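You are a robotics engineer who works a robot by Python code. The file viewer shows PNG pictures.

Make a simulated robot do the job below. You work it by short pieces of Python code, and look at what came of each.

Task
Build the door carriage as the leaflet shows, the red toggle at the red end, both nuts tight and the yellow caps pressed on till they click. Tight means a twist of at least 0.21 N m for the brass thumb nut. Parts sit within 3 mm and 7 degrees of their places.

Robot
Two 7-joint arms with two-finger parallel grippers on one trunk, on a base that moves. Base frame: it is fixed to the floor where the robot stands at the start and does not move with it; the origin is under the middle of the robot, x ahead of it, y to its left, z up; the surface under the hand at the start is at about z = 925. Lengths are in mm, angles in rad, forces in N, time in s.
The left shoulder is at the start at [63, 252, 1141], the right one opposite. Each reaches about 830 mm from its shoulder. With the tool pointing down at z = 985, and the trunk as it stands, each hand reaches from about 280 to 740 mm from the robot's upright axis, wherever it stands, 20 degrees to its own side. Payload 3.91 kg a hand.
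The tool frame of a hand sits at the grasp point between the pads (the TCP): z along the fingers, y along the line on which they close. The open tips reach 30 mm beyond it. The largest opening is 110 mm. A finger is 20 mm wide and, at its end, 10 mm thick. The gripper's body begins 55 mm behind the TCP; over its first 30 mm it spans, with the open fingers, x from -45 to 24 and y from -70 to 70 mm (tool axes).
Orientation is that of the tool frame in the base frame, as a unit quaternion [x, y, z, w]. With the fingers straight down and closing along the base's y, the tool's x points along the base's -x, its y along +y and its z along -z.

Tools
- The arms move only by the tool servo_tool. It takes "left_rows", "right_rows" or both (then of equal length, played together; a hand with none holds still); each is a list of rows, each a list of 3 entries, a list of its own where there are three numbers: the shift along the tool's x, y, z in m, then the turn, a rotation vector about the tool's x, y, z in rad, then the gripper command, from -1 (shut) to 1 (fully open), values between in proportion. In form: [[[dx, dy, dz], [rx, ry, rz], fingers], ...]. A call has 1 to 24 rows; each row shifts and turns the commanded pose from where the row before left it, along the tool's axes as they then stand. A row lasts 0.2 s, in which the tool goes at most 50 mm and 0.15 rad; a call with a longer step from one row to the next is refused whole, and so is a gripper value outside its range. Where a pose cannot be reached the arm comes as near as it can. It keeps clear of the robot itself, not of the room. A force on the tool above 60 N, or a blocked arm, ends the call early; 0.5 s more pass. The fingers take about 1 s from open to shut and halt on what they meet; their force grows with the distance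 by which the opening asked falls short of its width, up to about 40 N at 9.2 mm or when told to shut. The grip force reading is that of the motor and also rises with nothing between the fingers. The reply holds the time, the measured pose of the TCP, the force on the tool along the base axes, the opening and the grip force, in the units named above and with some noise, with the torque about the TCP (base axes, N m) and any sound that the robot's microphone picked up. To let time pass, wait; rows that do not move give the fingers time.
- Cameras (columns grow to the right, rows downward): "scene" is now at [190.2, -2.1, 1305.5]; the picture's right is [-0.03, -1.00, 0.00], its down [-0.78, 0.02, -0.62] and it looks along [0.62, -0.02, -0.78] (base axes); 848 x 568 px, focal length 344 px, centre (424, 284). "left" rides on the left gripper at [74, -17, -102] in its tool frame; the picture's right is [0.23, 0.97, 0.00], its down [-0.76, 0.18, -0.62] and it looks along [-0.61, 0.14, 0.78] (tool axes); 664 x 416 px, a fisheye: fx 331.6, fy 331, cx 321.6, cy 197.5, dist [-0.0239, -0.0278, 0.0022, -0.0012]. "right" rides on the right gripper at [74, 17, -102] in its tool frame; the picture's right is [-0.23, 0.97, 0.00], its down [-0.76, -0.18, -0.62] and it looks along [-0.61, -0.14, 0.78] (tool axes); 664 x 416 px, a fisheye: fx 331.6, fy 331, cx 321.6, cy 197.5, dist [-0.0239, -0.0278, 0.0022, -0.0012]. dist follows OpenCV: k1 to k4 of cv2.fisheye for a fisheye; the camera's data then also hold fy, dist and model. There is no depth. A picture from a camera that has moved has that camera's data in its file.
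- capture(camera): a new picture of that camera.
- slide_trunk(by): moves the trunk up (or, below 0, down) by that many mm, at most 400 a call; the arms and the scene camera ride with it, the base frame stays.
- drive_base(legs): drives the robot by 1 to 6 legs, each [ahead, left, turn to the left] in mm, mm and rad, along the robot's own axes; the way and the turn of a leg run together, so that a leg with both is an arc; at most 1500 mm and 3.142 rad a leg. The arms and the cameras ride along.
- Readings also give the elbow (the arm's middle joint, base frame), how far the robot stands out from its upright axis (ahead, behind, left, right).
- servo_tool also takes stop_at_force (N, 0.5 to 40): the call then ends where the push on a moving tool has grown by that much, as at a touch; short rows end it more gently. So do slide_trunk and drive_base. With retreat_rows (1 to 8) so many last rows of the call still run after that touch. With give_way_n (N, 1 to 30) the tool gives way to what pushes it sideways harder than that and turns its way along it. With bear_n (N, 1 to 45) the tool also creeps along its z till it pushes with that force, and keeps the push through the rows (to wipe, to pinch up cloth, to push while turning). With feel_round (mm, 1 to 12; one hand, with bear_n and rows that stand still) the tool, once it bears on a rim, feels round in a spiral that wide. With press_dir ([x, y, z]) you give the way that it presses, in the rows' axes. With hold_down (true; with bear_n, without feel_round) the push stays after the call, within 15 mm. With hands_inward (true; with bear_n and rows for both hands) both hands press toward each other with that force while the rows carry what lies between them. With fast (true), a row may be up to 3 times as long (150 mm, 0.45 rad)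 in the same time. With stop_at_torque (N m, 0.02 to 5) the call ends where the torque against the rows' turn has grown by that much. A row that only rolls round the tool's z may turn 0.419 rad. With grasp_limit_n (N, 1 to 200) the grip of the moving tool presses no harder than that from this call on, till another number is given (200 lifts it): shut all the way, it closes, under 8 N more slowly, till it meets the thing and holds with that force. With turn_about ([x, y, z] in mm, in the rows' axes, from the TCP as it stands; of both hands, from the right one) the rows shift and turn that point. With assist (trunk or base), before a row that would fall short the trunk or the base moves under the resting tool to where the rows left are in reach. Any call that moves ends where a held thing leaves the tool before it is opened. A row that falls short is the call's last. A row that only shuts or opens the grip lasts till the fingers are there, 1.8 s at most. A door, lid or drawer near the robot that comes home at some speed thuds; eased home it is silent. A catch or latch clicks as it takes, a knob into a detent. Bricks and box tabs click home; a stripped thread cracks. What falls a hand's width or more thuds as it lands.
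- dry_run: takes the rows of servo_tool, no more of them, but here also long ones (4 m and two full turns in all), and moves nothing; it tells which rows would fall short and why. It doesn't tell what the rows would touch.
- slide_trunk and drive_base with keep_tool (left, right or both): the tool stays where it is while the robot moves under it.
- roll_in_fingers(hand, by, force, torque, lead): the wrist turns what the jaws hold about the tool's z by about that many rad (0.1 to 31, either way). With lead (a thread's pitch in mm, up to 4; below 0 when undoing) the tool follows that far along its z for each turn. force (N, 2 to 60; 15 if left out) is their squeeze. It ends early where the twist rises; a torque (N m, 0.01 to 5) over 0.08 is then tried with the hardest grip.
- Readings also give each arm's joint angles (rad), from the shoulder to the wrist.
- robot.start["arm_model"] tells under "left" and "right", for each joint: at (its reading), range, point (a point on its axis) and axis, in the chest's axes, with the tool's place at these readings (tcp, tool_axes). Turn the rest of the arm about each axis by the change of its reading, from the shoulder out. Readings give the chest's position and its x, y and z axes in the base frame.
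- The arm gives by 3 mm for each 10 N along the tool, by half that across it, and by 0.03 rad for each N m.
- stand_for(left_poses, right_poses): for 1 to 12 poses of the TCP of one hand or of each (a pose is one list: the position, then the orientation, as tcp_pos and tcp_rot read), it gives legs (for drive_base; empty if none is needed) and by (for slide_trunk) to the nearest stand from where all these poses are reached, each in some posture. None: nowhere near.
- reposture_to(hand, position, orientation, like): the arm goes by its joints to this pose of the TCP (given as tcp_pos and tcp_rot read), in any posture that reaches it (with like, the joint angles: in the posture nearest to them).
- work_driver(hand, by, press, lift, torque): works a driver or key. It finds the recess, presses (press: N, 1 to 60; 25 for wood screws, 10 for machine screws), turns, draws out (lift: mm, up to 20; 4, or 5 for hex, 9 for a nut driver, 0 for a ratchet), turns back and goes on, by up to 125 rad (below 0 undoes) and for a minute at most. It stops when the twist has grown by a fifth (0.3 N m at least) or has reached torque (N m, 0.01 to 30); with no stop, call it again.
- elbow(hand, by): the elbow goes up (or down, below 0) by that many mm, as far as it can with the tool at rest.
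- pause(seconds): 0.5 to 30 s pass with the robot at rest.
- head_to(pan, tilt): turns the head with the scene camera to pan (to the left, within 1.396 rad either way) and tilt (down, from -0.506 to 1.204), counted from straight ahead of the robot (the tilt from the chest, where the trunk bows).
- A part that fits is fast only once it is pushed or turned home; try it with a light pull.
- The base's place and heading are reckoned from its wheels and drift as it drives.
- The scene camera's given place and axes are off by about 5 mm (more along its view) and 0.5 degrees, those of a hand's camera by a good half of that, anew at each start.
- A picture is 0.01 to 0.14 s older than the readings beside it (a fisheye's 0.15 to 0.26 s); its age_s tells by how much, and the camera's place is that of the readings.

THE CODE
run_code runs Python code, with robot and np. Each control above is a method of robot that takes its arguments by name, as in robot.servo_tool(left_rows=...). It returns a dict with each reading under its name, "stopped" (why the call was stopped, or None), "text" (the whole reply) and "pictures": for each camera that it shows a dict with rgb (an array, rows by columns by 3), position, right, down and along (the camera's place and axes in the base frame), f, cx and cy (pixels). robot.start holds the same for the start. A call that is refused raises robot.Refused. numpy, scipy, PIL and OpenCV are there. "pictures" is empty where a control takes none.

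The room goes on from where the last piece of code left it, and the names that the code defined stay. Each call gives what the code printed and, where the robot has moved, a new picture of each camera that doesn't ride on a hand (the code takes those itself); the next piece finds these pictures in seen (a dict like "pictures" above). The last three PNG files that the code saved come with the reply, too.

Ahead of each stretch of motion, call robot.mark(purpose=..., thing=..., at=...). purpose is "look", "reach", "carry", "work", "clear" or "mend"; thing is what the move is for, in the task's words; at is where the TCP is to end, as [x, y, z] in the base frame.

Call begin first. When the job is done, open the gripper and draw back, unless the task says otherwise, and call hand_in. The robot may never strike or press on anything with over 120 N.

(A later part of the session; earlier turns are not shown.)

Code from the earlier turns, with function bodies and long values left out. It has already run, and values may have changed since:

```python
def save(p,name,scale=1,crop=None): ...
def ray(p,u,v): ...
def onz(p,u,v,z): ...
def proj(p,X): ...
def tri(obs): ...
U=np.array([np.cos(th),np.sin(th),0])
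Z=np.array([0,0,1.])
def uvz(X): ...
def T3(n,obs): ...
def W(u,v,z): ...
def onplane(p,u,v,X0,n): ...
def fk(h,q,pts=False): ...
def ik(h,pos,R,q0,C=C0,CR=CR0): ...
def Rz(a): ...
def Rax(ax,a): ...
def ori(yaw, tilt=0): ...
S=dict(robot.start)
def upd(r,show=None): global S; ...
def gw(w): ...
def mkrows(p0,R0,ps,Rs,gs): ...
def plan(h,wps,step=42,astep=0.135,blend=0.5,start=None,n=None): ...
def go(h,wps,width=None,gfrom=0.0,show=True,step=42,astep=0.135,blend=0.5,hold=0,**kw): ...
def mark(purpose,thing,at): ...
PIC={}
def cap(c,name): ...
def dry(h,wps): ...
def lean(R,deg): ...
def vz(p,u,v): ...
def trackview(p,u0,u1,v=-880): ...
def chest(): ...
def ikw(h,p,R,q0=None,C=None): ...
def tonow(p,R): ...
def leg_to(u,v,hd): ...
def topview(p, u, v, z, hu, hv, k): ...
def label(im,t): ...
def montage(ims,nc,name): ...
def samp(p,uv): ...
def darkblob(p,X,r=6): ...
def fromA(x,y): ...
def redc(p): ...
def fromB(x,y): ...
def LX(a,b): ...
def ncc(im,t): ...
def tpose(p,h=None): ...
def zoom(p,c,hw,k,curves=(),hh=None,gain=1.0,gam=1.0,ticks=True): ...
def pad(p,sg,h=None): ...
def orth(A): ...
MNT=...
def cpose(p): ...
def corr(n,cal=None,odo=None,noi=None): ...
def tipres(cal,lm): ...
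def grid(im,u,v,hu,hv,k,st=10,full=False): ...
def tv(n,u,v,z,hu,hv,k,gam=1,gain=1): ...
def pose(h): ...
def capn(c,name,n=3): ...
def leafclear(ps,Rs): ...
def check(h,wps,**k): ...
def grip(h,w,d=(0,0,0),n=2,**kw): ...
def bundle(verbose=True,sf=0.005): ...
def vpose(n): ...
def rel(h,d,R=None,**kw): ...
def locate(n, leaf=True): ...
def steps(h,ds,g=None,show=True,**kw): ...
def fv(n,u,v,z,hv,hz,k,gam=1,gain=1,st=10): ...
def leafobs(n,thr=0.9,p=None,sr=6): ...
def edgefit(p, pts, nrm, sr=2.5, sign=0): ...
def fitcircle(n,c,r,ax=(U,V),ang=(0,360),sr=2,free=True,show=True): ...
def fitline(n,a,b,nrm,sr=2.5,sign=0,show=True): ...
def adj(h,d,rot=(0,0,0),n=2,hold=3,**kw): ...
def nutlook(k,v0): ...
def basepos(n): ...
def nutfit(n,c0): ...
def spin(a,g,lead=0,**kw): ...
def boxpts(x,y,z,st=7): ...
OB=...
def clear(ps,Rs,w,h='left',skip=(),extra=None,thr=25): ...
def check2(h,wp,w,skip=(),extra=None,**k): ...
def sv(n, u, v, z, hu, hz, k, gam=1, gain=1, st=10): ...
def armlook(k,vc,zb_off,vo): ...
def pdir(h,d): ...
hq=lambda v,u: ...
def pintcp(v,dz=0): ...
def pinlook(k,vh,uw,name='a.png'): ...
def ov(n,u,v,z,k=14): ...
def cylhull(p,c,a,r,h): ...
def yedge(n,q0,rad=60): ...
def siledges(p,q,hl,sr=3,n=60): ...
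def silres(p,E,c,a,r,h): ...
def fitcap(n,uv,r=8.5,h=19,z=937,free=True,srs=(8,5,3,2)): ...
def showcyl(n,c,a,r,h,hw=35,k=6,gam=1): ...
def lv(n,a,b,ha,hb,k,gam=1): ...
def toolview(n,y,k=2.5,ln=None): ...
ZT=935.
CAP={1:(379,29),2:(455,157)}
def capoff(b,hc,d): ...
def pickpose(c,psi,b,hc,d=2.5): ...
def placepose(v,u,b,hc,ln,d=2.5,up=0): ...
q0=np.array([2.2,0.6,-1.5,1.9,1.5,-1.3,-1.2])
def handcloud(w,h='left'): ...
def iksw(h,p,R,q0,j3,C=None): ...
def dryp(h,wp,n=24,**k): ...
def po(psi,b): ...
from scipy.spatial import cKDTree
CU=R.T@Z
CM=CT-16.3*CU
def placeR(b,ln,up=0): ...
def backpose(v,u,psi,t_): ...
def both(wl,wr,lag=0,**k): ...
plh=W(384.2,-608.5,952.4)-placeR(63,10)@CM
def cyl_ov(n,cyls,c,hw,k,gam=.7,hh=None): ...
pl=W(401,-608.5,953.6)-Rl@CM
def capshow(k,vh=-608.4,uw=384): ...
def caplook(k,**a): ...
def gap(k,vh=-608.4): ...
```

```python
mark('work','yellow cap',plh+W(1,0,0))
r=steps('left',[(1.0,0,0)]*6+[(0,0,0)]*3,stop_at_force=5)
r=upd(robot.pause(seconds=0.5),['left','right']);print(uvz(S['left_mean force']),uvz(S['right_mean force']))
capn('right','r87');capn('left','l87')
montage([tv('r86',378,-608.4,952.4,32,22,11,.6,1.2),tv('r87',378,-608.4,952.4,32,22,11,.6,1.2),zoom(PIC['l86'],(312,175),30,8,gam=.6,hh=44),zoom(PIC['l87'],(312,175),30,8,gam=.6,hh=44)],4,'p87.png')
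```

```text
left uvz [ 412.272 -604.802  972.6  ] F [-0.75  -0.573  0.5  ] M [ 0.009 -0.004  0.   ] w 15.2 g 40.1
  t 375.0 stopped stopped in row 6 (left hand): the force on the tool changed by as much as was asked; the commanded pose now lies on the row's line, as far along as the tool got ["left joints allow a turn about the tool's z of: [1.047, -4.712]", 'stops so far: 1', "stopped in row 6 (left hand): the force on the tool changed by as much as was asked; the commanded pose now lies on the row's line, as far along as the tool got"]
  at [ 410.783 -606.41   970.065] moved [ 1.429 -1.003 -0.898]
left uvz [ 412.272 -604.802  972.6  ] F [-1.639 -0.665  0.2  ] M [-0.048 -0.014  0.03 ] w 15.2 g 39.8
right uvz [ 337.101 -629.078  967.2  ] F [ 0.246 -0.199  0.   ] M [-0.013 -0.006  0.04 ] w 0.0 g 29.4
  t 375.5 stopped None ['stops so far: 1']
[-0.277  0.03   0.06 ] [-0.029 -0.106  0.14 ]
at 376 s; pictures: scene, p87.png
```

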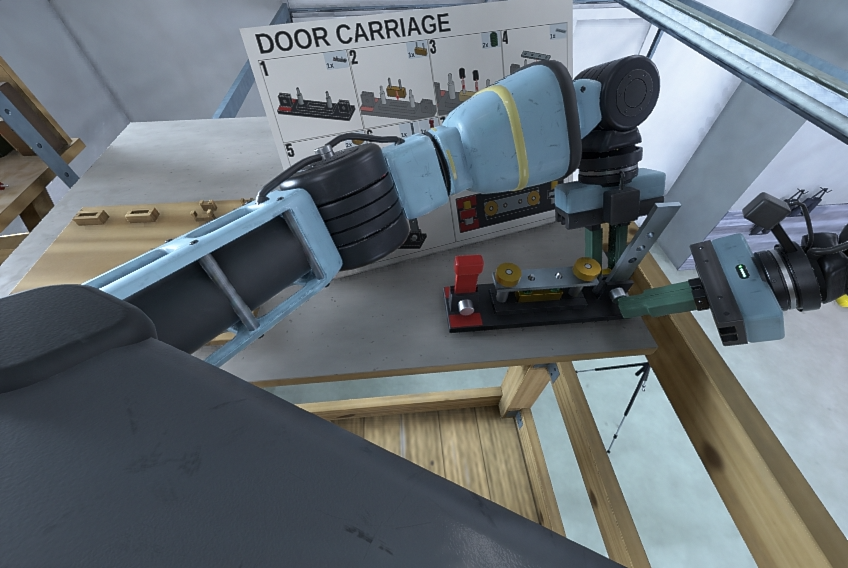

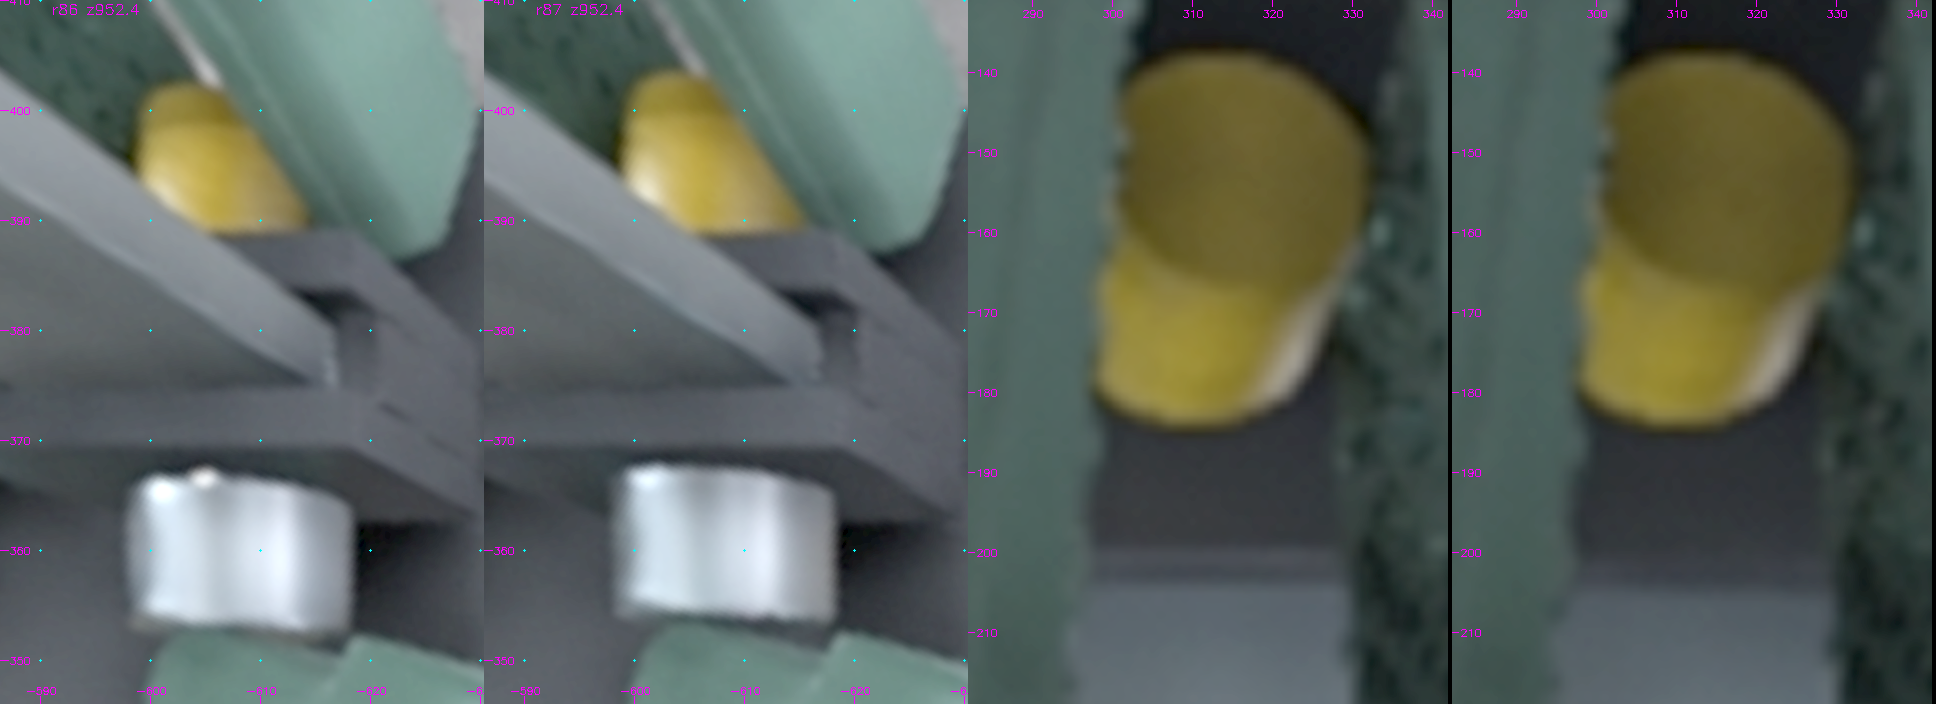

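```python
OB['capR']=((384,401),(-616.5,-600.5),(944.4,960.4));OB['tray']=((348,622),(-137,192),(900,935))
for b in(70,72,74):
    for ln in(-15,-8,0):
        p_,R_=placepose(-412.5,400,b,3.5,ln,d=2);print(b,ln,ikw('left',p_,R_,q0)[0].round(2),end='');clear([p_],[R_],16,thr=21)
for psi,t_ in((40,50),(48,45),(55,42),(48,52),(55,38)):
    pr2,Rr2=backpose(-413.5,353.6,psi,t_);pr2=pr2+W(0,0,3);q,er,e,w=ikw('right',pr2,Rr2);print(psi,t_,uvz(pr2).round(),q.round(2),er,e,w,'cam',uvz(pr2+Rr2@MNT['right'][0]).round());clear([pr2],[Rr2],0,'right',thr=32)
    ph,Rh=placepose(-412.5,383.5,72,3.5,-8,d=2)
    CL=np.vstack(list(handcloud(16,'left').values()))@Rh.T+ph;HR=handcloud(0,'right')
    print('   hand to hand',{k:round(cKDTree(CL).query(v@Rr2.T+pr2)[0].min()) for k,v in HR.items()})
clear([ph],[Rh],16,thr=25)
p,R=pose('left')
for psi in(-50,-55):
    pp,Rp=pickpose(1,psi,72,3.5,2)
    for m,pm,bm in(((470,30,1015),-5,42),((450,40,1010),-15,48),((480,60,1010),0,45),((450,20,1020),-20,40)):
        wp=[(p+W(18,5,50),R),(W(428,-450,1078),lean(po(10,-15),12)),(W(410,-280,1070),lean(po(20,-3),6)),(W(460,-90,1040),po(20,12)),(W(*m),po(pm,bm)),(pp+W(0,0,24),Rp)]
        print(psi,m,pm,bm,dryp('left',wp)[1][:150],'|',dryp('left',wp+[(pp,Rp)])[1][:60])
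    clear([pp],[Rp],28)
```

```text
70 -15 [ 2.04  0.38 -1.58  1.43  1.94 -1.82 -1.49]  clearances {'cam-leaflet': (3.9, 0.0), 'finger-pinL': (7.5, 0.0), 'finger-base': (8.1, 0.0), 'finger-table': (13.2, 0.0), 'finger-clevL': (20.5, 0.0)}
70 -8 [ 2.03  0.45 -1.55  1.52  1.92 -1.72 -1.52]  clearances {'cam-leaflet': (2.1, 0.0), 'finger-pinL': (7.5, 0.0), 'finger-base': (9.8, 0.0), 'finger-table': (15.1, 0.0), 'finger-clevL': (20.5, 0.0)}
70 0 [ 2.01  0.54 -1.52  1.61  1.91 -1.61 -1.55]  clearances {'cam-leaflet': (-0.9, 0.0), 'finger-pinL': (7.5, 0.0), 'finger-base': (12.0, 0.0), 'finger-table': (17.6, 0.0), 'finger-clevL': (20.5, 0.0)}
72 -15 [ 2.05  0.38 -1.59  1.46  1.92 -1.81 -1.48]  clearances {'finger-pinL': (7.5, 0.0), 'finger-base': (8.3, 0.0), 'cam-leaflet': (9.6, 0.0), 'finger-table': (13.8, 0.0), 'finger-clevL': (20.5, 0.0)}
72 -8 [ 2.04  0.46 -1.56  1.55  1.9  -1.71 -1.5 ]  clearances {'finger-pinL': (7.5, 0.0), 'cam-leaflet': (7.7, 0.0), 'finger-base': (10.2, 0.0), 'finger-table': (15.8, 0.0), 'finger-clevL': (20.5, 0.0)}
72 0 [ 2.02  0.54 -1.53  1.64  1.89 -1.6  -1.53]  clearances {'cam-leaflet': (4.6, 0.0), 'finger-pinL': (7.5, 0.0), 'finger-base': (12.4, 0.0), 'finger-table': (18.2, 0.0), 'finger-clevL': (20.5, 0.0)}
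74 -15 [ 2.06  0.38 -1.6   1.48  1.9  -1.8  -1.47]  clearances {'finger-pinL': (7.5, 0.0), 'finger-base': (8.5, 0.0), 'finger-table': (14.5, 0.0), 'cam-leaflet': (15.4, 0.0), 'box-toggle': (20.4, 0.0), 'finger-clevL': (20.5, 0.0)}
74 -8 [ 2.05  0.46 -1.57  1.57  1.88 -1.7  -1.49]  clearances {'finger-pinL': (7.5, 0.0), 'finger-base': (10.5, 0.0), 'cam-leaflet': (13.4, 0.0), 'finger-table': (16.5, 0.0), 'box-toggle': (20.4, 0.0), 'finger-clevL': (20.5, 0.0)}
74 0 [ 2.04  0.54 -1.54  1.66  1.86 -1.59 -1.51]  clearances {'finger-pinL': (7.5, 0.0), 'cam-leaflet': (10.2, 0.0), 'finger-base': (12.7, 0.0), 'finger-table': (18.9, 0.0), 'finger-clevL': (20.5, 0.0)}
40 50 [ 328. -422.  968.] [ 2.58  0.23 -2.3   2.23  0.17 -0.4  -1.23] 0.0 [ 113. -717. 1299.] [ 217. -515. 1090.] cam [ 316. -454. 1090.]
  clearances {'finger-pinL': (0.0, 0.0), 'finger-base': (5.2, 0.0), 'finger-clevL': (8.2, 0.0), 'finger-toggle': (9.2, 0.0), 'finger-table': (15.2, 0.0), 'body-stack': (18.2, 0.0), 'finger-stack': (24.1, 0.0)}
   hand to hand {'finger': 31, 'body': 47, 'box': 101, 'cam': 61, 'wrist': 94}
48 45 [ 331. -424.  970.] [ 1.9   0.5  -1.57  2.15 -1.99  0.84  0.42] 0.0 [  87. -792. 1106.] [ 241. -524. 1105.] cam [ 330. -450. 1094.]
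  clearances {'finger-pinL': (0.0, 0.0), 'finger-base': (6.0, 0.0), 'body-stack': (8.3, 0.0), 'finger-clevL': (8.6, 0.0), 'finger-toggle': (9.6, 0.0), 'finger-table': (16.0, 0.0), 'finger-stack': (21.5, 0.0)}
   hand to hand {'finger': 31, 'body': 32, 'box': 90, 'cam': 48, 'wrist': 82}
55 42 [ 332. -426.  971.] [ 2.18  0.45 -1.83  2.08 -1.71  0.61  0.24] 0.0 [  98. -783. 1184.] [ 260. -530. 1113.] cam [ 339. -447. 1096.]
  clearances {'finger-pinL': (0.0, 0.0), 'body-stack': (0.5, 0.0), 'finger-base': (6.5, 0.0), 'finger-clevL': (9.0, 0.0), 'finger-toggle': (10.0, 0.0), 'finger-table': (16.5, 0.0), 'finger-stack': (18.7, 0.0)}
   hand to hand {'finger': 31, 'body': 21, 'box': 81, 'cam': 40, 'wrist': 73}
48 52 [ 329. -425.  967.] [ 1.75  0.55 -1.48  2.18 -2.1   0.79  0.38] 0.0 [  66. -798. 1064.] [ 229. -537. 1084.] cam [ 319. -463. 1088.]
  clearances {'finger-pinL': (0.0, 0.0), 'finger-base': (4.9, 0.0), 'body-stack': (7.2, 0.0), 'finger-clevL': (8.7, 0.0), 'finger-toggle': (9.7, 0.0), 'finger-table': (14.9, 0.0), 'finger-stack': (21.4, 0.0)}
   hand to hand {'finger': 31, 'body': 38, 'box': 98, 'cam': 59, 'wrist': 91}
55 38 [ 333. -425.  973.] [ 2.45  0.32 -2.09  2.06 -1.51  0.41  0.23] 0.0 [ 108. -745. 1265.] [ 266. -521. 1123.] cam [ 344. -439. 1098.]
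  clearances {'finger-pinL': (0.0, 0.0), 'body-stack': (3.5, 0.0), 'finger-base': (7.2, 0.0), 'finger-clevL': (9.0, 0.0), 'finger-toggle': (10.0, 0.0), 'finger-table': (17.2, 0.0), 'finger-stack': (18.6, 0.0)}
   hand to hand {'finger': 31, 'body': 19, 'box': 76, 'cam': 35, 'wrist': 67}
  clearances {'finger-pinL': (0.0, 0.0), 'finger-clevL': (4.0, 0.0), 'finger-toggle': (5.0, 0.0), 'finger-base': (5.8, 0.0), 'finger-stack': (9.9, 0.0), 'box-toggle': (15.7, 0.0), 'finger-table': (15.8, 0.0), 'body-toggle': (19.4, 0.0), 'cam-leaflet': (21.5, 0.0)}
-50 (470, 30, 1015) -5 42 left hand would fall short: row 16, 17, 18, 19, 20, 21, 22, 23, 24 (row 16: joint 4 at its end (1 is at the shoulder); short by 24.0 mm and 0.14 rad;  | left hand would fall short: row 16, 17, 18, 19, 20, 21, 22, 
-50 (450, 40, 1010) -15 48 left hand would fall short: row 16, 17, 18, 19, 20, 21, 22, 23, 24 (row 16: joint 4 at its end (1 is at the shoulder); short by 31.0 mm and 0.209 rad; | left hand would fall short: row 16, 17, 18, 19, 20, 21, 22, 
-50 (480, 60, 1010) 0 45 left hand would fall short: row 19 (row 19: joint 4 at its end (1 is at the shoulder); short by 18.0 mm and 0.14 rad; another posture of the arm reach | left hand would fall short: row 18 (row 18: joint 4 at its e
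-50 (450, 20, 1020) -20 40 left hand would fall short: row 16, 17, 18, 19, 20, 21, 22, 23, 24 (row 16: joint 4 at its end (1 is at the shoulder); short by 9.0 mm and 0.07 rad; a | left hand would fall short: row 16, 17, 18, 19, 20, 21, 22, 
  clearances {'finger-cap1': (2.7, 0.0), 'finger-tray': (3.5, 0.0), 'box-table': (6.4, 0.0), 'box-tray': (11.3, 0.0), 'finger-table': (12.5, 0.0), 'body-tray': (16.5, 0.0), 'body-peg1': (21.0, 0.0)}
-55 (470, 30, 1015) -5 42 left hand would fall short: row 16, 17, 18, 19, 20, 21, 22, 23, 24 (row 16: joint 4 at its end (1 is at the shoulder); short by 17.0 mm and 0.105 rad; | left hand would fall short: row 16, 17, 18, 19, 20, 21, 22, 
-55 (450, 40, 1010) -15 48 left hand would fall short: row 16, 17, 18, 19, 20, 21, 22, 23, 24 (row 16: joint 4 at its end (1 is at the shoulder); short by 40.0 mm and 0.262 rad; | left hand would fall short: row 15, 16, 17, 18, 19, 20, 21, 
-55 (480, 60, 1010) 0 45 every row is in reach | every row is in reach
-55 (450, 20, 1020) -20 40 left hand would fall short: row 16, 17, 18, 19, 20, 21, 22, 23, 24 (row 16: joint 4 at its end (1 is at the shoulder); short by 18.0 mm and 0.14 rad;  | left hand would fall short: row 16, 17, 18, 19, 20, 21, 22, 
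  clearances {'finger-cap1': (2.9, 0.0), 'finger-tray': (3.5, 0.0), 'box-tray': (4.0, 0.0), 'box-table': (6.4, 0.0), 'finger-table': (12.5, 0.0), 'body-peg1': (16.3, 0.0), 'body-tray': (16.5, 0.0), 'body-peg2': (25.0, 0.0)}
at 376 s; pictures: scene
```

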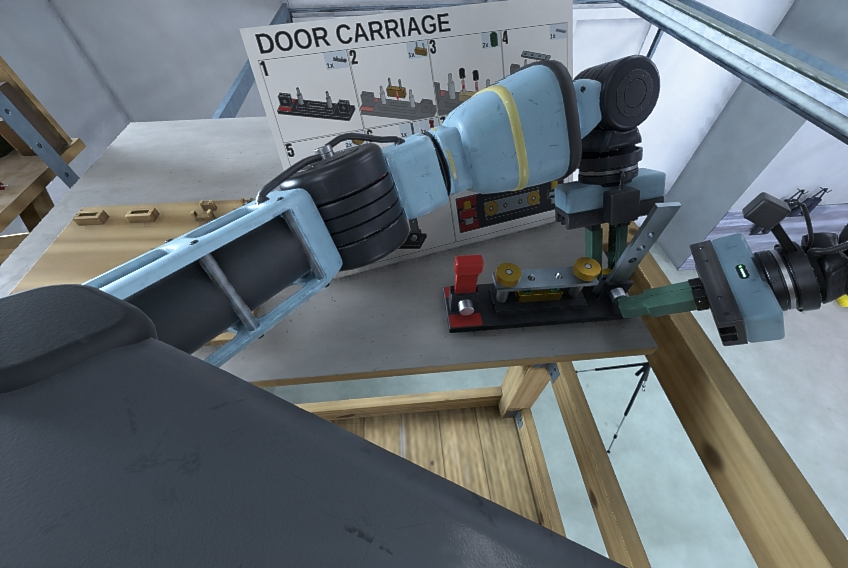

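```python
C_,CR_=chest();SH=C_+CR_@np.array([20,252,0.]);print(uvz(SH))
pp,Rp=pickpose(1,-51,73,4.5,2)
hov=pp+W(0,0,24)
res=[]
hd=[(p+W(14,5,50),R),(W(428,-450,1078),lean(po(10,-15),12)),(W(420,-280,1065),lean(po(15,-3),6))]
for m in [(u_,v_,1012) for u_ in(440,460,480) for v_ in(50,70,90)]:
    for pm,bm in((0,35),(-10,35),(-10,42),(-20,42),(5,42)):
        wp=hd+[(W(465,-90,1040),po(15,6)),(W(*m),po(pm,bm)),(hov,Rp)]
        _,_,ps,Rs=plan('left',wp,start=(p,R));D=np.linalg.norm(ps-190*Rs[:,:,2]-SH,axis=1).min();Lp=np.linalg.norm(np.diff(ps,axis=0),axis=1).sum()
        if D>283: res.append((round(Lp),round(D),m,pm,bm,wp))
res.sort(key=lambda a:a[0])
for a in res[:14]: print(a[:5],dryp('left',a[5],start=(p,R))[1][:120])
```

```text
[ 126.452  -87.623 1143.702]
(828, 285, (480, 70, 1012), -10, 35) left hand would fall short: row 20, 21, 22, 23 (row 20: joint 7 at its end (1 is at the shoulder); short by 17.0 mm and 
(828, 287, (480, 70, 1012), -20, 42) left hand would fall short: row 20, 21, 22, 23, 24 (row 20: joint 7 at its end (1 is at the shoulder); short by 22.0 mm 
(834, 287, (460, 90, 1012), -10, 35) left hand would fall short: row 19, 20, 21, 22, 23, 24 (row 19: joint 7 at its end (1 is at the shoulder); short by 7.0 
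(850, 287, (480, 90, 1012), -10, 42) left hand would fall short: row 20 (row 20: joint 7 at its end (1 is at the shoulder); short by 19.0 mm and 0.122 rad; a
(850, 292, (480, 90, 1012), -20, 42) left hand would fall short: row 19, 20, 21, 22, 23, 24 (row 19: joint 7 at its end (1 is at the shoulder); short by 6.0 
(851, 294, (480, 90, 1012), -10, 35) left hand would fall short: row 19, 20, 21, 22, 23, 24 (row 19: joint 7 at its end (1 is at the shoulder); short by 6.0
at 376 s; pictures: scene
```

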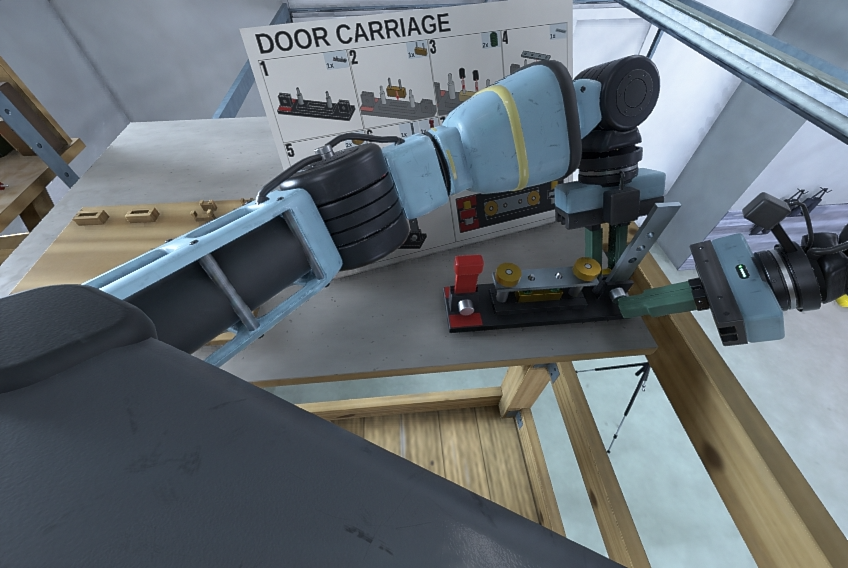

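```python
def trace(h,ps,Rs,q=None,show=False):
    q=np.array(S[h+'_joint angles'] if q is None else q);Q=[];E=[]
    for p_,R_ in zip(ps,Rs):
        q,er,e,w=ikw(h,p_,R_,q);Q.append(q);E.append(er)
        if show: print(uvz(p_).round(),q.round(2),er,e,w)
    return np.array(Q),max(E)
res=[]
for a1 in(((500,20,1015),15,32),((520,40,1010),10,42),((490,60,1015),20,38)):
  for a2 in(((490,90,1000),-12,64),((460,90,1000),-22,66),((470,110,1000),-10,62),((480,70,1000),-22,62)):
    wp=hd+[(W(465,-100,1040),po(18,6))]+[(W(*a[0]),po(a[1],a[2])) for a in(a1,a2)]+[(hov,Rp)]
    _,_,ps,Rs=plan('left',wp,start=(p,R));D=np.linalg.norm(ps-190*Rs[:,:,2]-SH,axis=1).min();Lp=np.linalg.norm(np.diff(ps,axis=0),axis=1).sum()
    Q,er=trace('left',ps,Rs);res.append(wp)
    print(len(res)-1,round(Lp),round(D),a1,a2,'j7min %.2f'%Q[:,6].min(),Q[-1].round(1),er,dryp('left',wp,start=(p,R))[1][:90])
```

```text
0 870 269 ((500, 20, 1015), 15, 32) ((490, 90, 1000), -12, 64) j7min -2.30 [ 1.6  2.5 -2.   2.3  0.2  0.7 -2.3] 0.0 every row is in reach
1 852 263 ((500, 20, 1015), 15, 32) ((460, 90, 1000), -22, 66) j7min -2.44 [ 1.5  2.5 -2.   2.3  0.4  0.7 -2.4] 0.0 every row is in reach
2 881 266 ((500, 20, 1015), 15, 32) ((470, 110, 1000), -10, 62) j7min -2.41 [ 1.5  2.5 -2.   2.3  0.4  0.7 -2.4] 0.0 every row is in reach
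3 841 269 ((500, 20, 1015), 15, 32) ((480, 70, 1000), -22, 62) j7min -2.48 [ 1.5  2.5 -2.   2.3  0.4  0.7 -2.5] 0.0 every row is in reach
4 883 277 ((520, 40, 1010), 10, 42) ((490, 90, 1000), -12, 64) j7min -2.30 [ 1.6  2.5 -2.   2.3  0.2  0.7 -2.3] 0.0 every row is in reach
5 873 273 ((520, 40, 1010), 10, 42) ((460, 90, 1000), -22, 66) j7min -2.34 [ 1.6  2.5 -2.   2.3  0.3  0.7 -2.3] 0.0 every row is in reach
6 897 275 ((520, 40, 1010), 10, 42) ((470, 110, 1000), -10, 62) j7min -2.41 [ 1.5  2.5 -2.   2.3  0.4  0.7 -2.4] 0.0 every row is in reach
7 861 277 ((520, 40, 1010), 10, 42) ((480, 70, 1000), -22, 62) j7min -2.39 [ 1.6  2.5 -2.   2.3  0.3  0.7 -2.4] 0.0 every row is in reach
8 869 266 ((490, 60, 1015), 20, 38) ((490, 90, 1000), -12, 64) j7min -2.30 [ 1.6  2.5 -2.   2.3  0.2  0.7 -2.3] 0.0 every row is in reach
9 855 260 ((490, 60, 1015), 20, 38) ((460, 90, 1000), -22, 66) j7min -2.37 [ 1.6  2.5 -2.   2.3  0.3  0.7 -2.4] 1.2 every row is in reach
10 880 265 ((490, 60, 1015), 20, 38) ((470, 110, 1000), -10, 62) j7min -2.41 [ 1.5  2.5 -2.   2.3  0.4  0.7 -2.4] 0.0 every row is in reach
11 845 265 ((490, 60, 1015), 20, 38) ((480, 70, 1000), -22, 62) j7min -2.42 [ 1.5  2.5 -2.   2.3  0.4  0.7 -2.4] 0.0 every row is in reach
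at 376 s; pictures: scene
```

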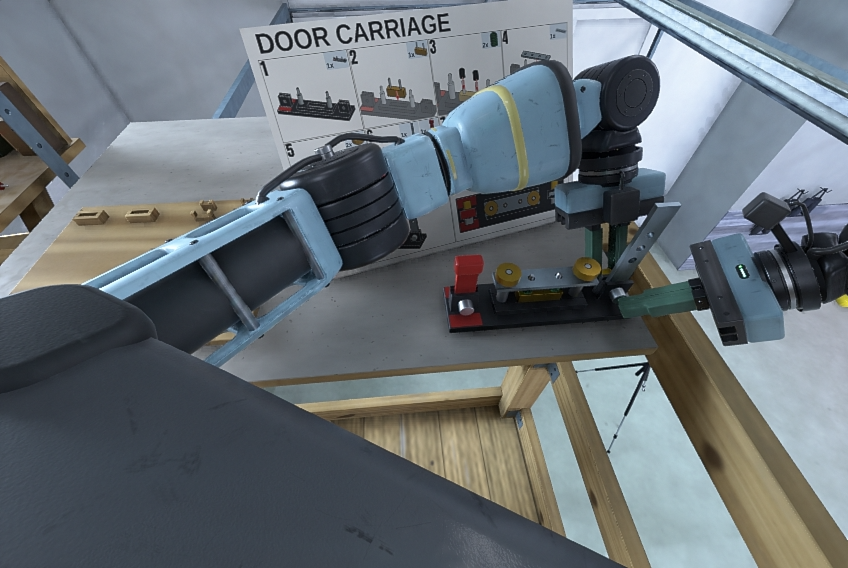

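```python
wp=res[4]
mark('clear','yellow cap',wp[0][0])
grip('left',28,n=1)
go('left',wp[:1])
ok,_=check2('left',wp[1:],28)
if ok:
    mark('reach','second yellow cap',hov)
    go('left',wp[1:],hold=3)
    print(S['left_joint angles'],uvz(S['left_elbow']),S['chest position'])
    capn('left','l88');capn('scene','s88');capn('right','r88')
    x=fitcap('l88',CAP[1],7.8,16,z=935,free=False)
    montage([PIC['l88']['rgb'],showcyl('l88',W(x[0],x[1],935),Z,x[2],x[3],50,5),tv('r88',378,-608.4,952.4,32,22,8,.6,1.2)],3,'p88.png')
```

```text
left uvz [ 411.415 -606.51   972.1  ] F [ 0.573 -0.75  -0.3  ] M [ 0.035  0.008 -0.03 ] w 27.9 g 0.0
  t 376.2 stopped None ["left joints allow a turn about the tool's z of: [1.047, -4.712]", 'stops so far: 1']
left uvz [ 425.642 -601.074 1022.3  ] F [0.386 0.175 0.7  ] M [0.004 0.009 0.   ] w 27.9 g 0.1
  t 377.3 stopped None ["left joints allow a turn about the tool's z of: [1.047, -4.887]", 'stops so far: 1']
  rows 3 err [-0.32   2.052  1.04 ] [-0.003  0.122 -0.157]
  clearances {'finger-stack': (12.3, 0.2), 'finger-cap1': (12.8, 27.8), 'box-tray': (22.9, 27.5), 'finger-arm': (23.8, 0.0), 'finger-leaflet': (23.9, 11.2)}
  28 rows every row is in reach
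left uvz [436.615  70.191 993.6  ] F [-0.303  1.182 -0.4  ] M [-0.009  0.004  0.01 ] w 27.9 g 0.0
  t 382.6 stopped None ["left joints allow a turn about the tool's z of: [1.92, -6.109]", 'stops so far: 1']
left uvz [362.79   45.516 983.1  ] F [0.024 0.632 0.5  ] M [ 0.    0.   -0.01] w 27.9 g 0.1
  t 384.1 stopped None ["left joints allow a turn about the tool's z of: [0.698, -6.283]", 'stops so far: 1']
  rows 31 err [-2.43  -1.118 -1.099] [ 0.049 -0.35   0.236]
[1.625, 2.548, -1.969, 2.299, 0.26, 0.682, -2.32] [  11.724  216.231 1238.7  ] [95.8, -284.3, 1152.6]
l88 [378.89  30.09   7.8   16.  ] res 0.20
at 384 s; pictures: scene, p88.png
```

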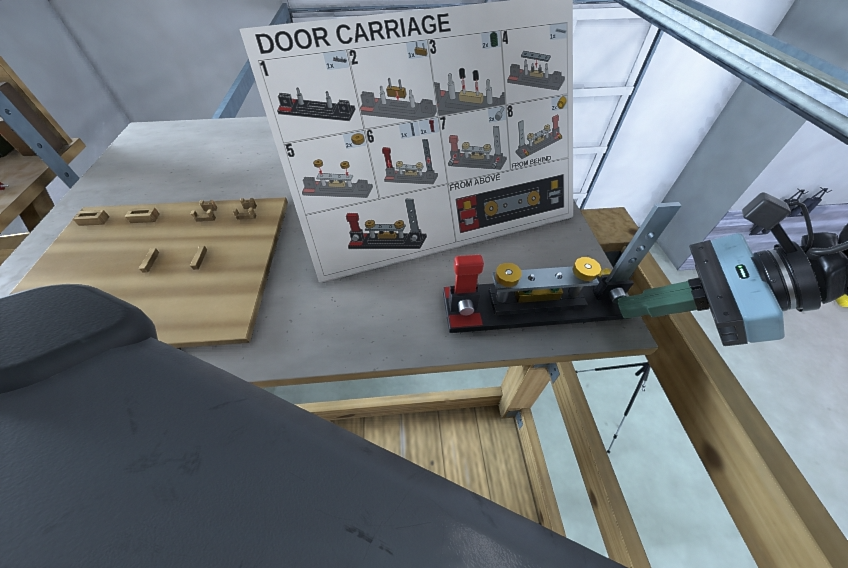

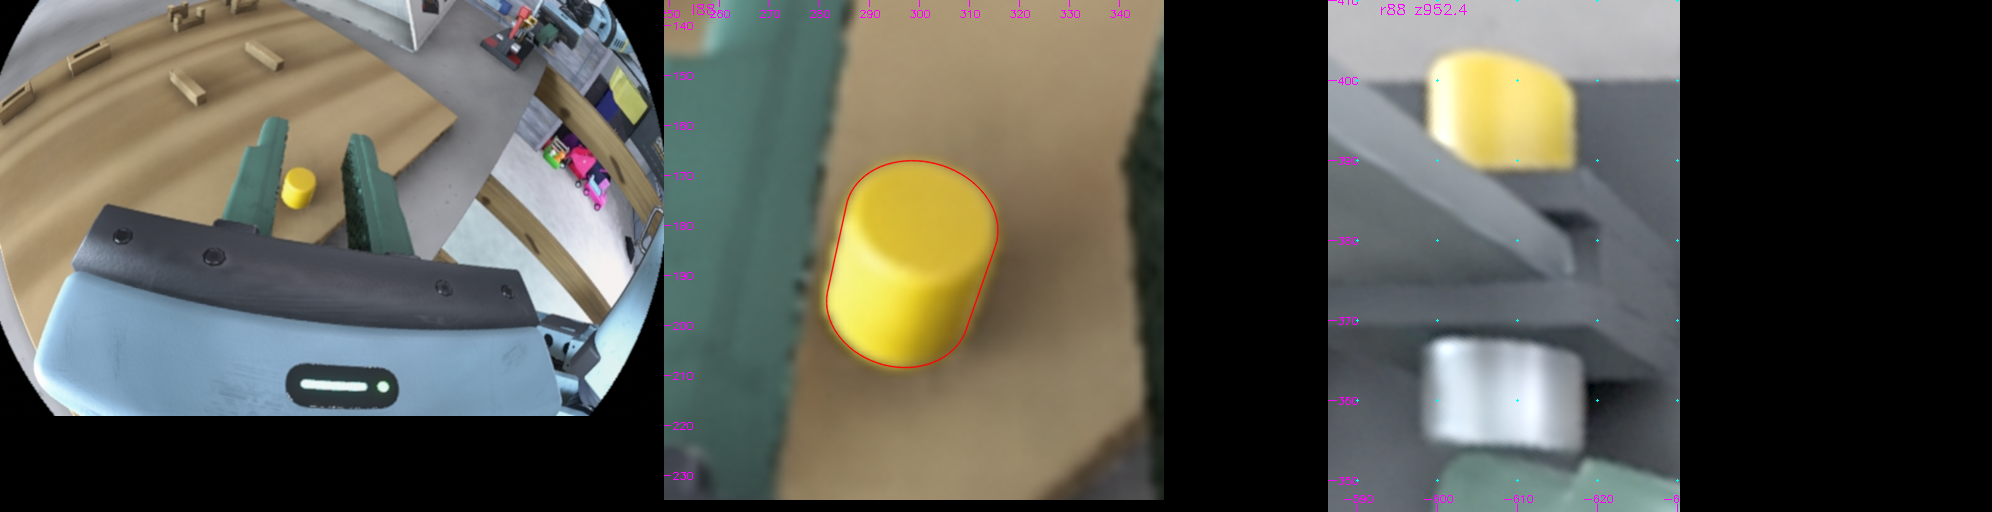

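```python
CAP[1]=tuple(x[:2])
t,R=cpose(PIC['l88']);tgt=W(*CAP[1],ZT)-R@capoff(73,4.3,2.5)[0];d=uvz(tgt-t);print(d,R.T@Z)
clear([tgt],[R],27);print(dry('left',[(t+(tgt-t)*f,R) for f in(.3,.6,1)]))
mark('reach','second yellow cap',tgt)
steps('left',[tuple(d*[.7,.7,.35]),tuple(d*[.3,.3,.35]),tuple(d*[0,0,.2]),tuple(d*[0,0,.1]),(0,0,0),(0,0,0),(0,0,0)],stop_at_force=2.5)
capn('left','l89');x=fitcap('l89',CAP[1],7.8,16,z=935,free=False);fitcap('l89',CAP[1],7.8,16,z=935)
t,R=cpose(PIC['l89']);print(R.T@(W(x[0],x[1],ZT)-t),capoff(73,4.3,2.5)[0],'up in tool',R.T@Z,S['left_joint angles'])
montage([PIC['l89']['rgb'],showcyl('l89',W(x[0],x[1],935),Z,x[2],x[3],50,5)],2,'p89.png')
```

```text
[  2.422   1.742 -23.176] [ 0.957 -0.005 -0.289]
  clearances {'finger-cap1': (1.7, 0.0), 'finger-tray': (4.2, 0.0), 'box-table': (5.1, 0.0), 'box-tray': (9.7, 0.0), 'finger-table': (13.2, 0.0), 'body-tray': (15.6, 0.0), 'body-peg1': (19.4, 0.0), 'body-table': (24.3, 0.0)}
every row is in reach
left uvz [364.269  48.592 957.9  ] F [ 0.842 -0.317 -0.4  ] M [0.026 0.012 0.01 ] w 27.9 g 0.1
  t 385.9 stopped None ["left joints allow a turn about the tool's z of: [0.873, -6.283]", 'stops so far: 1']
  at [363.989  49.378 956.742] moved [  2.375   3.026 -23.993]
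l89 [378.72  29.47   7.8   16.  ] res 0.22
l89 [378.82  29.28   7.92  15.58] res 0.23
[-13.691   1.313  29.947] [-14.843   0.     28.866] up in tool [ 0.958 -0.005 -0.288] [1.681, 2.503, -2.047, 2.253, 0.244, 0.674, -2.358]
at 386 s; pictures: scene, p89.png
```

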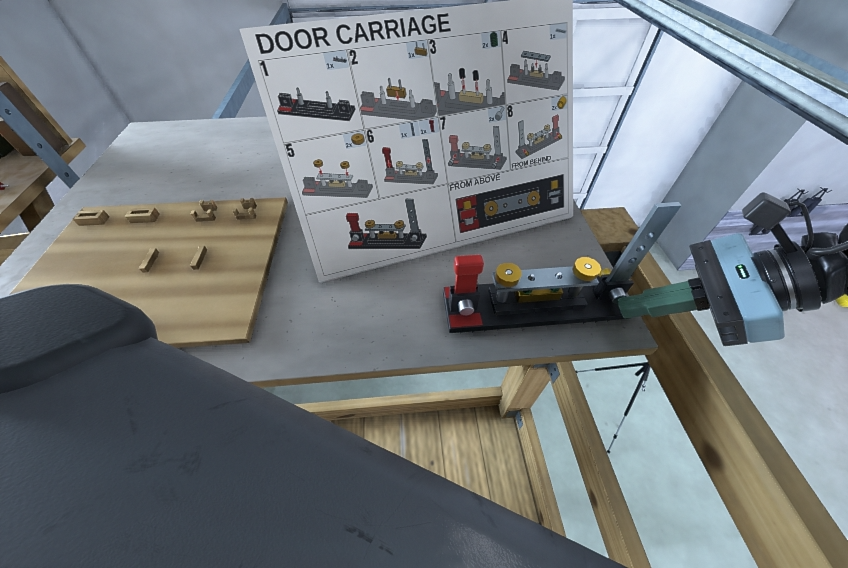

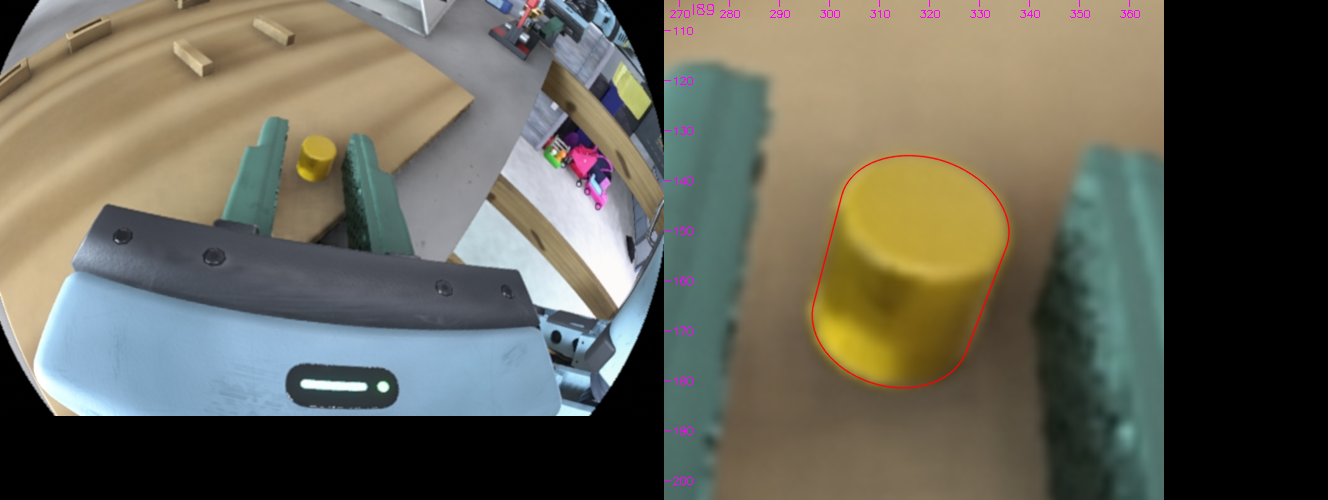

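```python
grip('left',0,d=(0.1,-2.5,0.2),n=1)
upd(robot.pause(seconds=0.5),['left'])
capn('left','l90')
t,R=cpose(PIC['l90']);print(uvz(t))
c,r_=fitcircle('l90',(378.8,29.3,951),7.6,sr=2.5)
CT=R.T@(c-t);CU=R.T@Z;CM=CT-16*CU;print(CT,CU,CM)
montage([PIC['l90']['rgb'],showcyl('l90',W(*uvz(c)[:2],935),Z,7.9,16,50,5)],2,'p90.png')
OB.pop('cap1',None)
heldc=np.array([CM+s*CU*16+8*(np.cos(a)*np.cross(CU,[0,1,0])+np.sin(a)*np.array([0,1,0])) for s in(0,1) for a in np.arange(12)*np.pi/6])
B2=np.degrees(np.arccos(-CU[2]));print(B2)
Rl=placeR(B2,-9,2);pl=W(403,-412.5,961)-Rl@CM
wp2=[(t+W(0,0,30),R),(W(490,90,1002),po(-12,64)),(W(520,40,1012),po(10,42)),(W(465,-100,1040),po(18,6)),(W(415,-270,1045),po(12,-5)),(pl+W(2,25,38),lean(Rl,3)),(pl,Rl)]
ok,_=check2('left',wp2,16,extra=heldc)
_,_,ps,Rs=plan('left',wp2);trace('left',ps,Rs,show=True);
```

```text
left uvz [365.33   45.735 957.8  ] F [-0.069  0.667  0.4  ] M [ 0.034 -0.023 -0.02 ] w 14.9 g 39.4
  t 386.6 stopped None ["left joints allow a turn about the tool's z of: [0.873, -6.283]", 'stops so far: 1']
left uvz [365.424  45.7   957.9  ] F [-0.316  0.012  0.3  ] M [ 0.014 -0.048 -0.03 ] w 14.9 g 40.1
  t 387.1 stopped None ['stops so far: 1']
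[363.809  46.307 956.507]
l90 circle [378.16  28.96 951.  ] r 7.41 res 0.11
[ 1.229 -0.115 23.145] [ 0.957 -0.004 -0.289] [-14.089  -0.058  27.765]
73.21491360356708
  clearances {'held-tray': (0.0, 0.0), 'finger-tray': (3.2, 0.0), 'box-table': (4.1, 0.0), 'held-pinL': (7.0, 25.0), 'held-table': (9.0, 0.0), 'box-tray': (9.5, 0.0), 'finger-pinL': (10.4, 25.0), 'finger-table': (12.2, 0.0), 'body-tray': (14.5, 0.0), 'held-base': (17.1, 25.0), 'finger-base': (18.0, 25.0), 'cam-leaflet': (18.6, 25.0), 'held-clevL': (19.7, 25.0), 'body-peg1': (20.2, 0.0), 'held-toggle': (20.7, 25.0), 'body-table': (23.3, 0.0), 'finger-clevL': (23.4, 25.0), 'finger-stack': (23.7, 25.0), 'finger-toggle': (24.4, 25.0)}
  25 rows every row is in reach
[366.  47. 972.] [ 1.65  2.53 -2.    2.28  0.26  0.66 -2.33] 0.0 [  16.  217. 1226.] [ 249.  186. 1027.]
[380.  52. 987.] [ 1.61  2.55 -1.93  2.31  0.34  0.59 -2.32] 0.0 [  16.  213. 1239.] [ 254.  182. 1046.]
[403.  60. 991.] [ 1.64  2.54 -1.88  2.34  0.41  0.44 -2.29] 0.0 [  15.  215. 1233.] [ 264.  172. 1055.]
[427.  68. 994.] [ 1.69  2.53 -1.84  2.36  0.47  0.25 -2.26] 0.0 [  17.  219. 1221.] [ 276.  161. 1063.]
[451.  76. 997.] [ 1.75  2.49 -1.8   2.37  0.51  0.05 -2.22] 0.0 [  23.  225. 1204.] [ 292.  148. 1072.]
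[ 474.   84. 1000.] [ 1.83  2.44 -1.77  2.38  0.53 -0.17 -2.17] 0.0 [  36.  232. 1185.] [ 310.  134. 1080.]
[ 491.   84. 1003.] [ 1.85  2.38 -1.71  2.4   0.56 -0.39 -2.1 ] 0.0 [  57.  238. 1177.] [ 327.  115. 1092.]
[ 500.   73. 1005.] [ 1.82  2.3  -1.62  2.43  0.64 -0.6  -2.03] 0.0 [  84.  242. 1183.] [ 342.   88. 1109.]
[ 507.   61. 1008.] [ 1.79  2.2  -1.51  2.44  0.75 -0.82 -1.97] 0.0 [ 117.  244. 1186.] [ 359.   62. 1126.]
[ 514.   49. 1010.] [ 1.77  2.1  -1.41  2.43  0.86 -1.02 -1.92] 0.0 [ 153.  243. 1184.] [ 378.   36. 1142.]
[ 515.   31. 1014.] [ 1.77  1.99 -1.32  2.41  0.99 -1.22 -1.89] 0.0 [ 189.  239. 1179.] [ 395.   11. 1159.]
[ 506.    4. 1019.] [ 1.78  1.88 -1.24  2.4   1.15 -1.4  -1.85] 0.0 [ 221.  232. 1171.] [ 405.  -16. 1179.]
[ 495.  -25. 1025.] [ 1.81  1.77 -1.18  2.37  1.3  -1.56 -1.8 ] 0.0 [ 256.  220. 1163.] [ 415.  -42. 1197.]
[ 483.  -53. 1031.] [ 1.83  1.65 -1.14  2.33  1.44 -1.69 -1.71] 0.0 [ 290.  204. 1156.] [ 426.  -67. 1211.]
[ 472.  -82. 1036.] [ 1.86  1.54 -1.12  2.28  1.57 -1.78 -1.62] 0.0 [ 321.  184. 1151.] [ 438.  -92. 1223.]
[ 461. -116. 1040.] [ 1.88  1.42 -1.11  2.25  1.66 -1.83 -1.52] 0.0 [ 350.  161. 1146.] [ 444. -121. 1229.]
[ 449. -154. 1042.] [ 1.89  1.3  -1.12  2.24  1.71 -1.86 -1.42] 0.0 [ 379.  132. 1142.] [ 441. -157. 1231.]
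[ 437. -194. 1043.] [ 1.91  1.17 -1.13  2.21  1.74 -1.87 -1.33] 0.0 [ 404.   98. 1139.] [ 438. -194. 1233.]
[ 426. -233. 1044.] [ 1.92  1.05 -1.14  2.17  1.77 -1.87 -1.25] 0.0 [ 426.   62. 1136.] [ 434. -231. 1234.]
[ 418. -272. 1043.] [ 1.93  0.92 -1.16  2.11  1.79 -1.86 -1.22] 0.0 [ 442.   22. 1134.] [ 435. -271. 1232.]
[ 419. -312. 1037.] [ 1.93  0.78 -1.2   1.98  1.79 -1.88 -1.26] 0.0 [ 454.  -23. 1130.] [ 447. -316. 1225.]
[ 422. -352. 1029.] [ 1.93  0.64 -1.23  1.82  1.79 -1.9  -1.33] 0.0 [ 460.  -68. 1126.] [ 461. -364. 1215.]
[ 425. -389. 1016.] [ 1.92  0.52 -1.26  1.67  1.77 -1.91 -1.4 ] 0.0 [ 459. -110. 1121.] [ 471. -408. 1199.]
[ 424. -408.  996.] [ 1.9   0.45 -1.3   1.59  1.74 -1.91 -1.43] 0.0 [ 456. -132. 1114.] [ 473. -433. 1178.]
[ 424. -416.  984.] [ 1.89  0.42 -1.32  1.56  1.72 -1.9  -1.44] 0.0 [ 454. -142. 1110.] [ 472. -445. 1165.]
at 387 s; pictures: scene, p90.png
```

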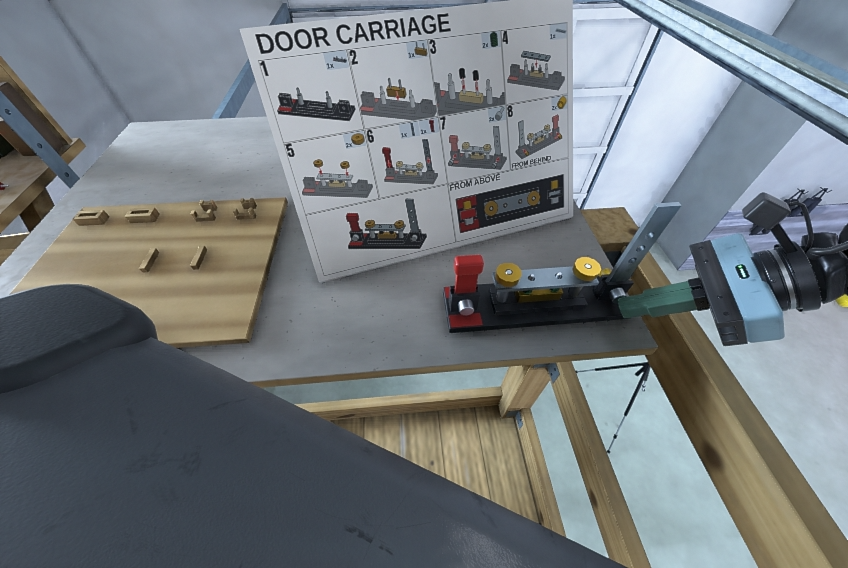

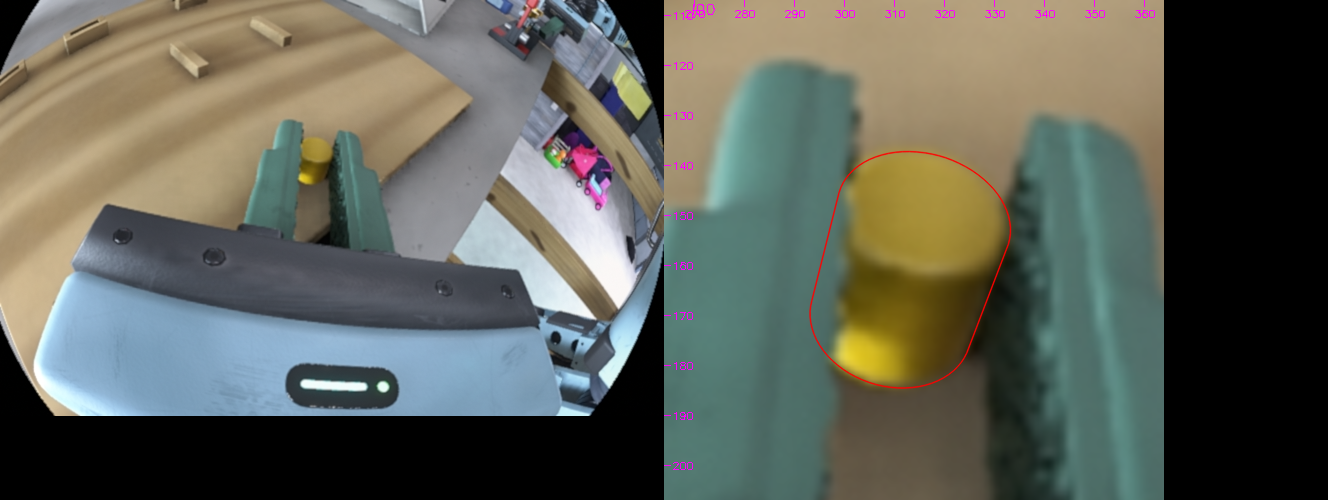

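```python
ok,_=check2('left',wp2,16,extra=heldc,step=45,astep=0.14)
if ok:
    mark('carry','second yellow cap',pl)
    go('left',wp2,hold=3,step=45,astep=0.14)
    print(S['left_joint angles'],uvz(S['left_elbow']),S['chest position'])
    capn('left','l91');capn('scene','s91')
    t,R=cpose(PIC['l91']);print('mouth',uvz(t+R@CM),uvz(R@CU));clear([t],[R],16)
    montage([PIC['l91']['rgb'],zoom(PIC['l91'],(315,160),60,5,gam=.7),fv('l91',383.2,-412.4,957,22,25,14,.6,1.2)],3,'p91.png')
pr2,Rr2=backpose(-414,353.6-9,42,48);pr2=pr2+W(0,0,3.5)
tr,Rr=pose('right')
wr=[(tr+W(-32,0,10),Rr),(W(292,-560,995),po(60,48)),(W(300,-465,990),po(44,47)),(pr2+W(-3,0,0),Rr2)]
check2('right',wr+[(pr2+W(10,0,0),Rr2)],0)
_,_,ps,Rs=plan('right',wr);trace('right',ps,Rs,show=True);
```

```text
clearances {'held-tray': (0.0, 0.0), 'finger-tray': (3.2, 0.0), 'box-table': (4.1, 0.0), 'held-pinL': (7.0, 24.0), 'held-table': (9.0, 0.0), 'box-tray': (9.5, 0.0), 'finger-pinL': (10.4, 24.0), 'finger-table': (12.2, 0.0), 'body-tray': (14.5, 0.0), 'held-base': (17.1, 24.0), 'finger-base': (18.0, 24.0), 'cam-leaflet': (18.6, 24.0), 'held-clevL': (19.7, 24.0), 'body-peg1': (20.2, 0.0), 'held-toggle': (20.7, 24.0), 'body-table': (23.3, 0.0), 'finger-clevL': (23.4, 24.0), 'finger-stack': (23.7, 24.0), 'finger-toggle': (24.4, 24.0)}
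  24 rows every row is in reach
left uvz [ 424.299 -417.856  986.1  ] F [-0.211 -0.562 -0.1  ] M [-0.021  0.029 -0.03 ] w 14.7 g 39.9
  t 392.4 stopped None ["left joints allow a turn about the tool's z of: [1.571, -4.887]", 'stops so far: 1']
left uvz [ 423.913 -418.031  985.9  ] F [ 0.189  1.638 -0.4  ] M [0.004 0.009 0.   ] w 14.7 g 39.7
  t 393.1 stopped None ["left joints allow a turn about the tool's z of: [1.571, -4.887]", 'stops so far: 1']
  rows 27 err [ 0.631 -0.755  0.846] [-0.196 -0.108 -0.094]
[2.004, 0.435, -1.47, 1.548, 1.819, -1.798, -1.464] [ 456.686 -140.484 1139.9  ] [95.8, -284.4, 1152.6]
mouth [ 403.681 -413.3    961.795] [ 0.999 -0.003  0.037]
  clearances {'finger-pinL': (11.1, 0.0), 'cam-leaflet': (18.9, 0.0), 'finger-base': (19.0, 0.0), 'finger-stack': (23.6, 0.0), 'finger-clevL': (24.1, 0.0), 'finger-table': (24.9, 0.0)}
  clearances {'finger-pinL': (0.0, 7.5), 'finger-pinR': (0.3, 0.0), 'finger-base': (5.6, 0.0), 'finger-clevL': (7.3, 8.0), 'finger-toggle': (8.3, 8.0), 'finger-clevR': (12.0, 0.0), 'body-stack': (15.0, 8.0), 'finger-table': (15.6, 0.0), 'finger-arm': (18.0, 0.0), 'finger-stack': (22.5, 8.0)}
  8 rows every row is in reach
[ 321. -627.  973.] [ 2.28  0.81 -2.1   1.73 -0.45  0.83 -1.46] 0.0 [  -8. -842. 1193.] [ 274. -770. 1090.]
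[ 302. -609.  982.] [ 2.37  0.84 -2.15  1.88 -0.49  0.71 -1.34] 0.0 [ -24. -844. 1210.] [ 248. -747. 1102.]
[ 295. -573.  991.] [ 2.51  0.78 -2.27  2.04 -0.53  0.49 -1.14] 0.0 [ -19. -833. 1245.] [ 229. -700. 1116.]
[ 294. -535.  993.] [ 2.65  0.64 -2.4   2.17 -0.5   0.23 -0.99] 0.0 [   6. -805. 1289.] [ 215. -651. 1121.]
[ 298. -496.  991.] [ 2.73  0.45 -2.46  2.25 -0.39 -0.03 -0.89] 0.0 [  41. -761. 1326.] [ 206. -602. 1120.]
[ 304. -459.  985.] [ 2.76  0.27 -2.46  2.28 -0.26 -0.22 -0.82] 0.0 [  75. -715. 1345.] [ 204. -557. 1114.]
[ 312. -435.  975.] [ 2.74  0.17 -2.44  2.26 -0.2  -0.31 -0.79] 0.0 [  99. -689. 1344.] [ 209. -530. 1103.]
[ 317. -423.  970.] [ 2.72  0.12 -2.42  2.25 -0.18 -0.35 -0.78] 0.0 [ 110. -677. 1340.] [ 212. -517. 1097.]
at 393 s; pictures: scene, p91.png
```

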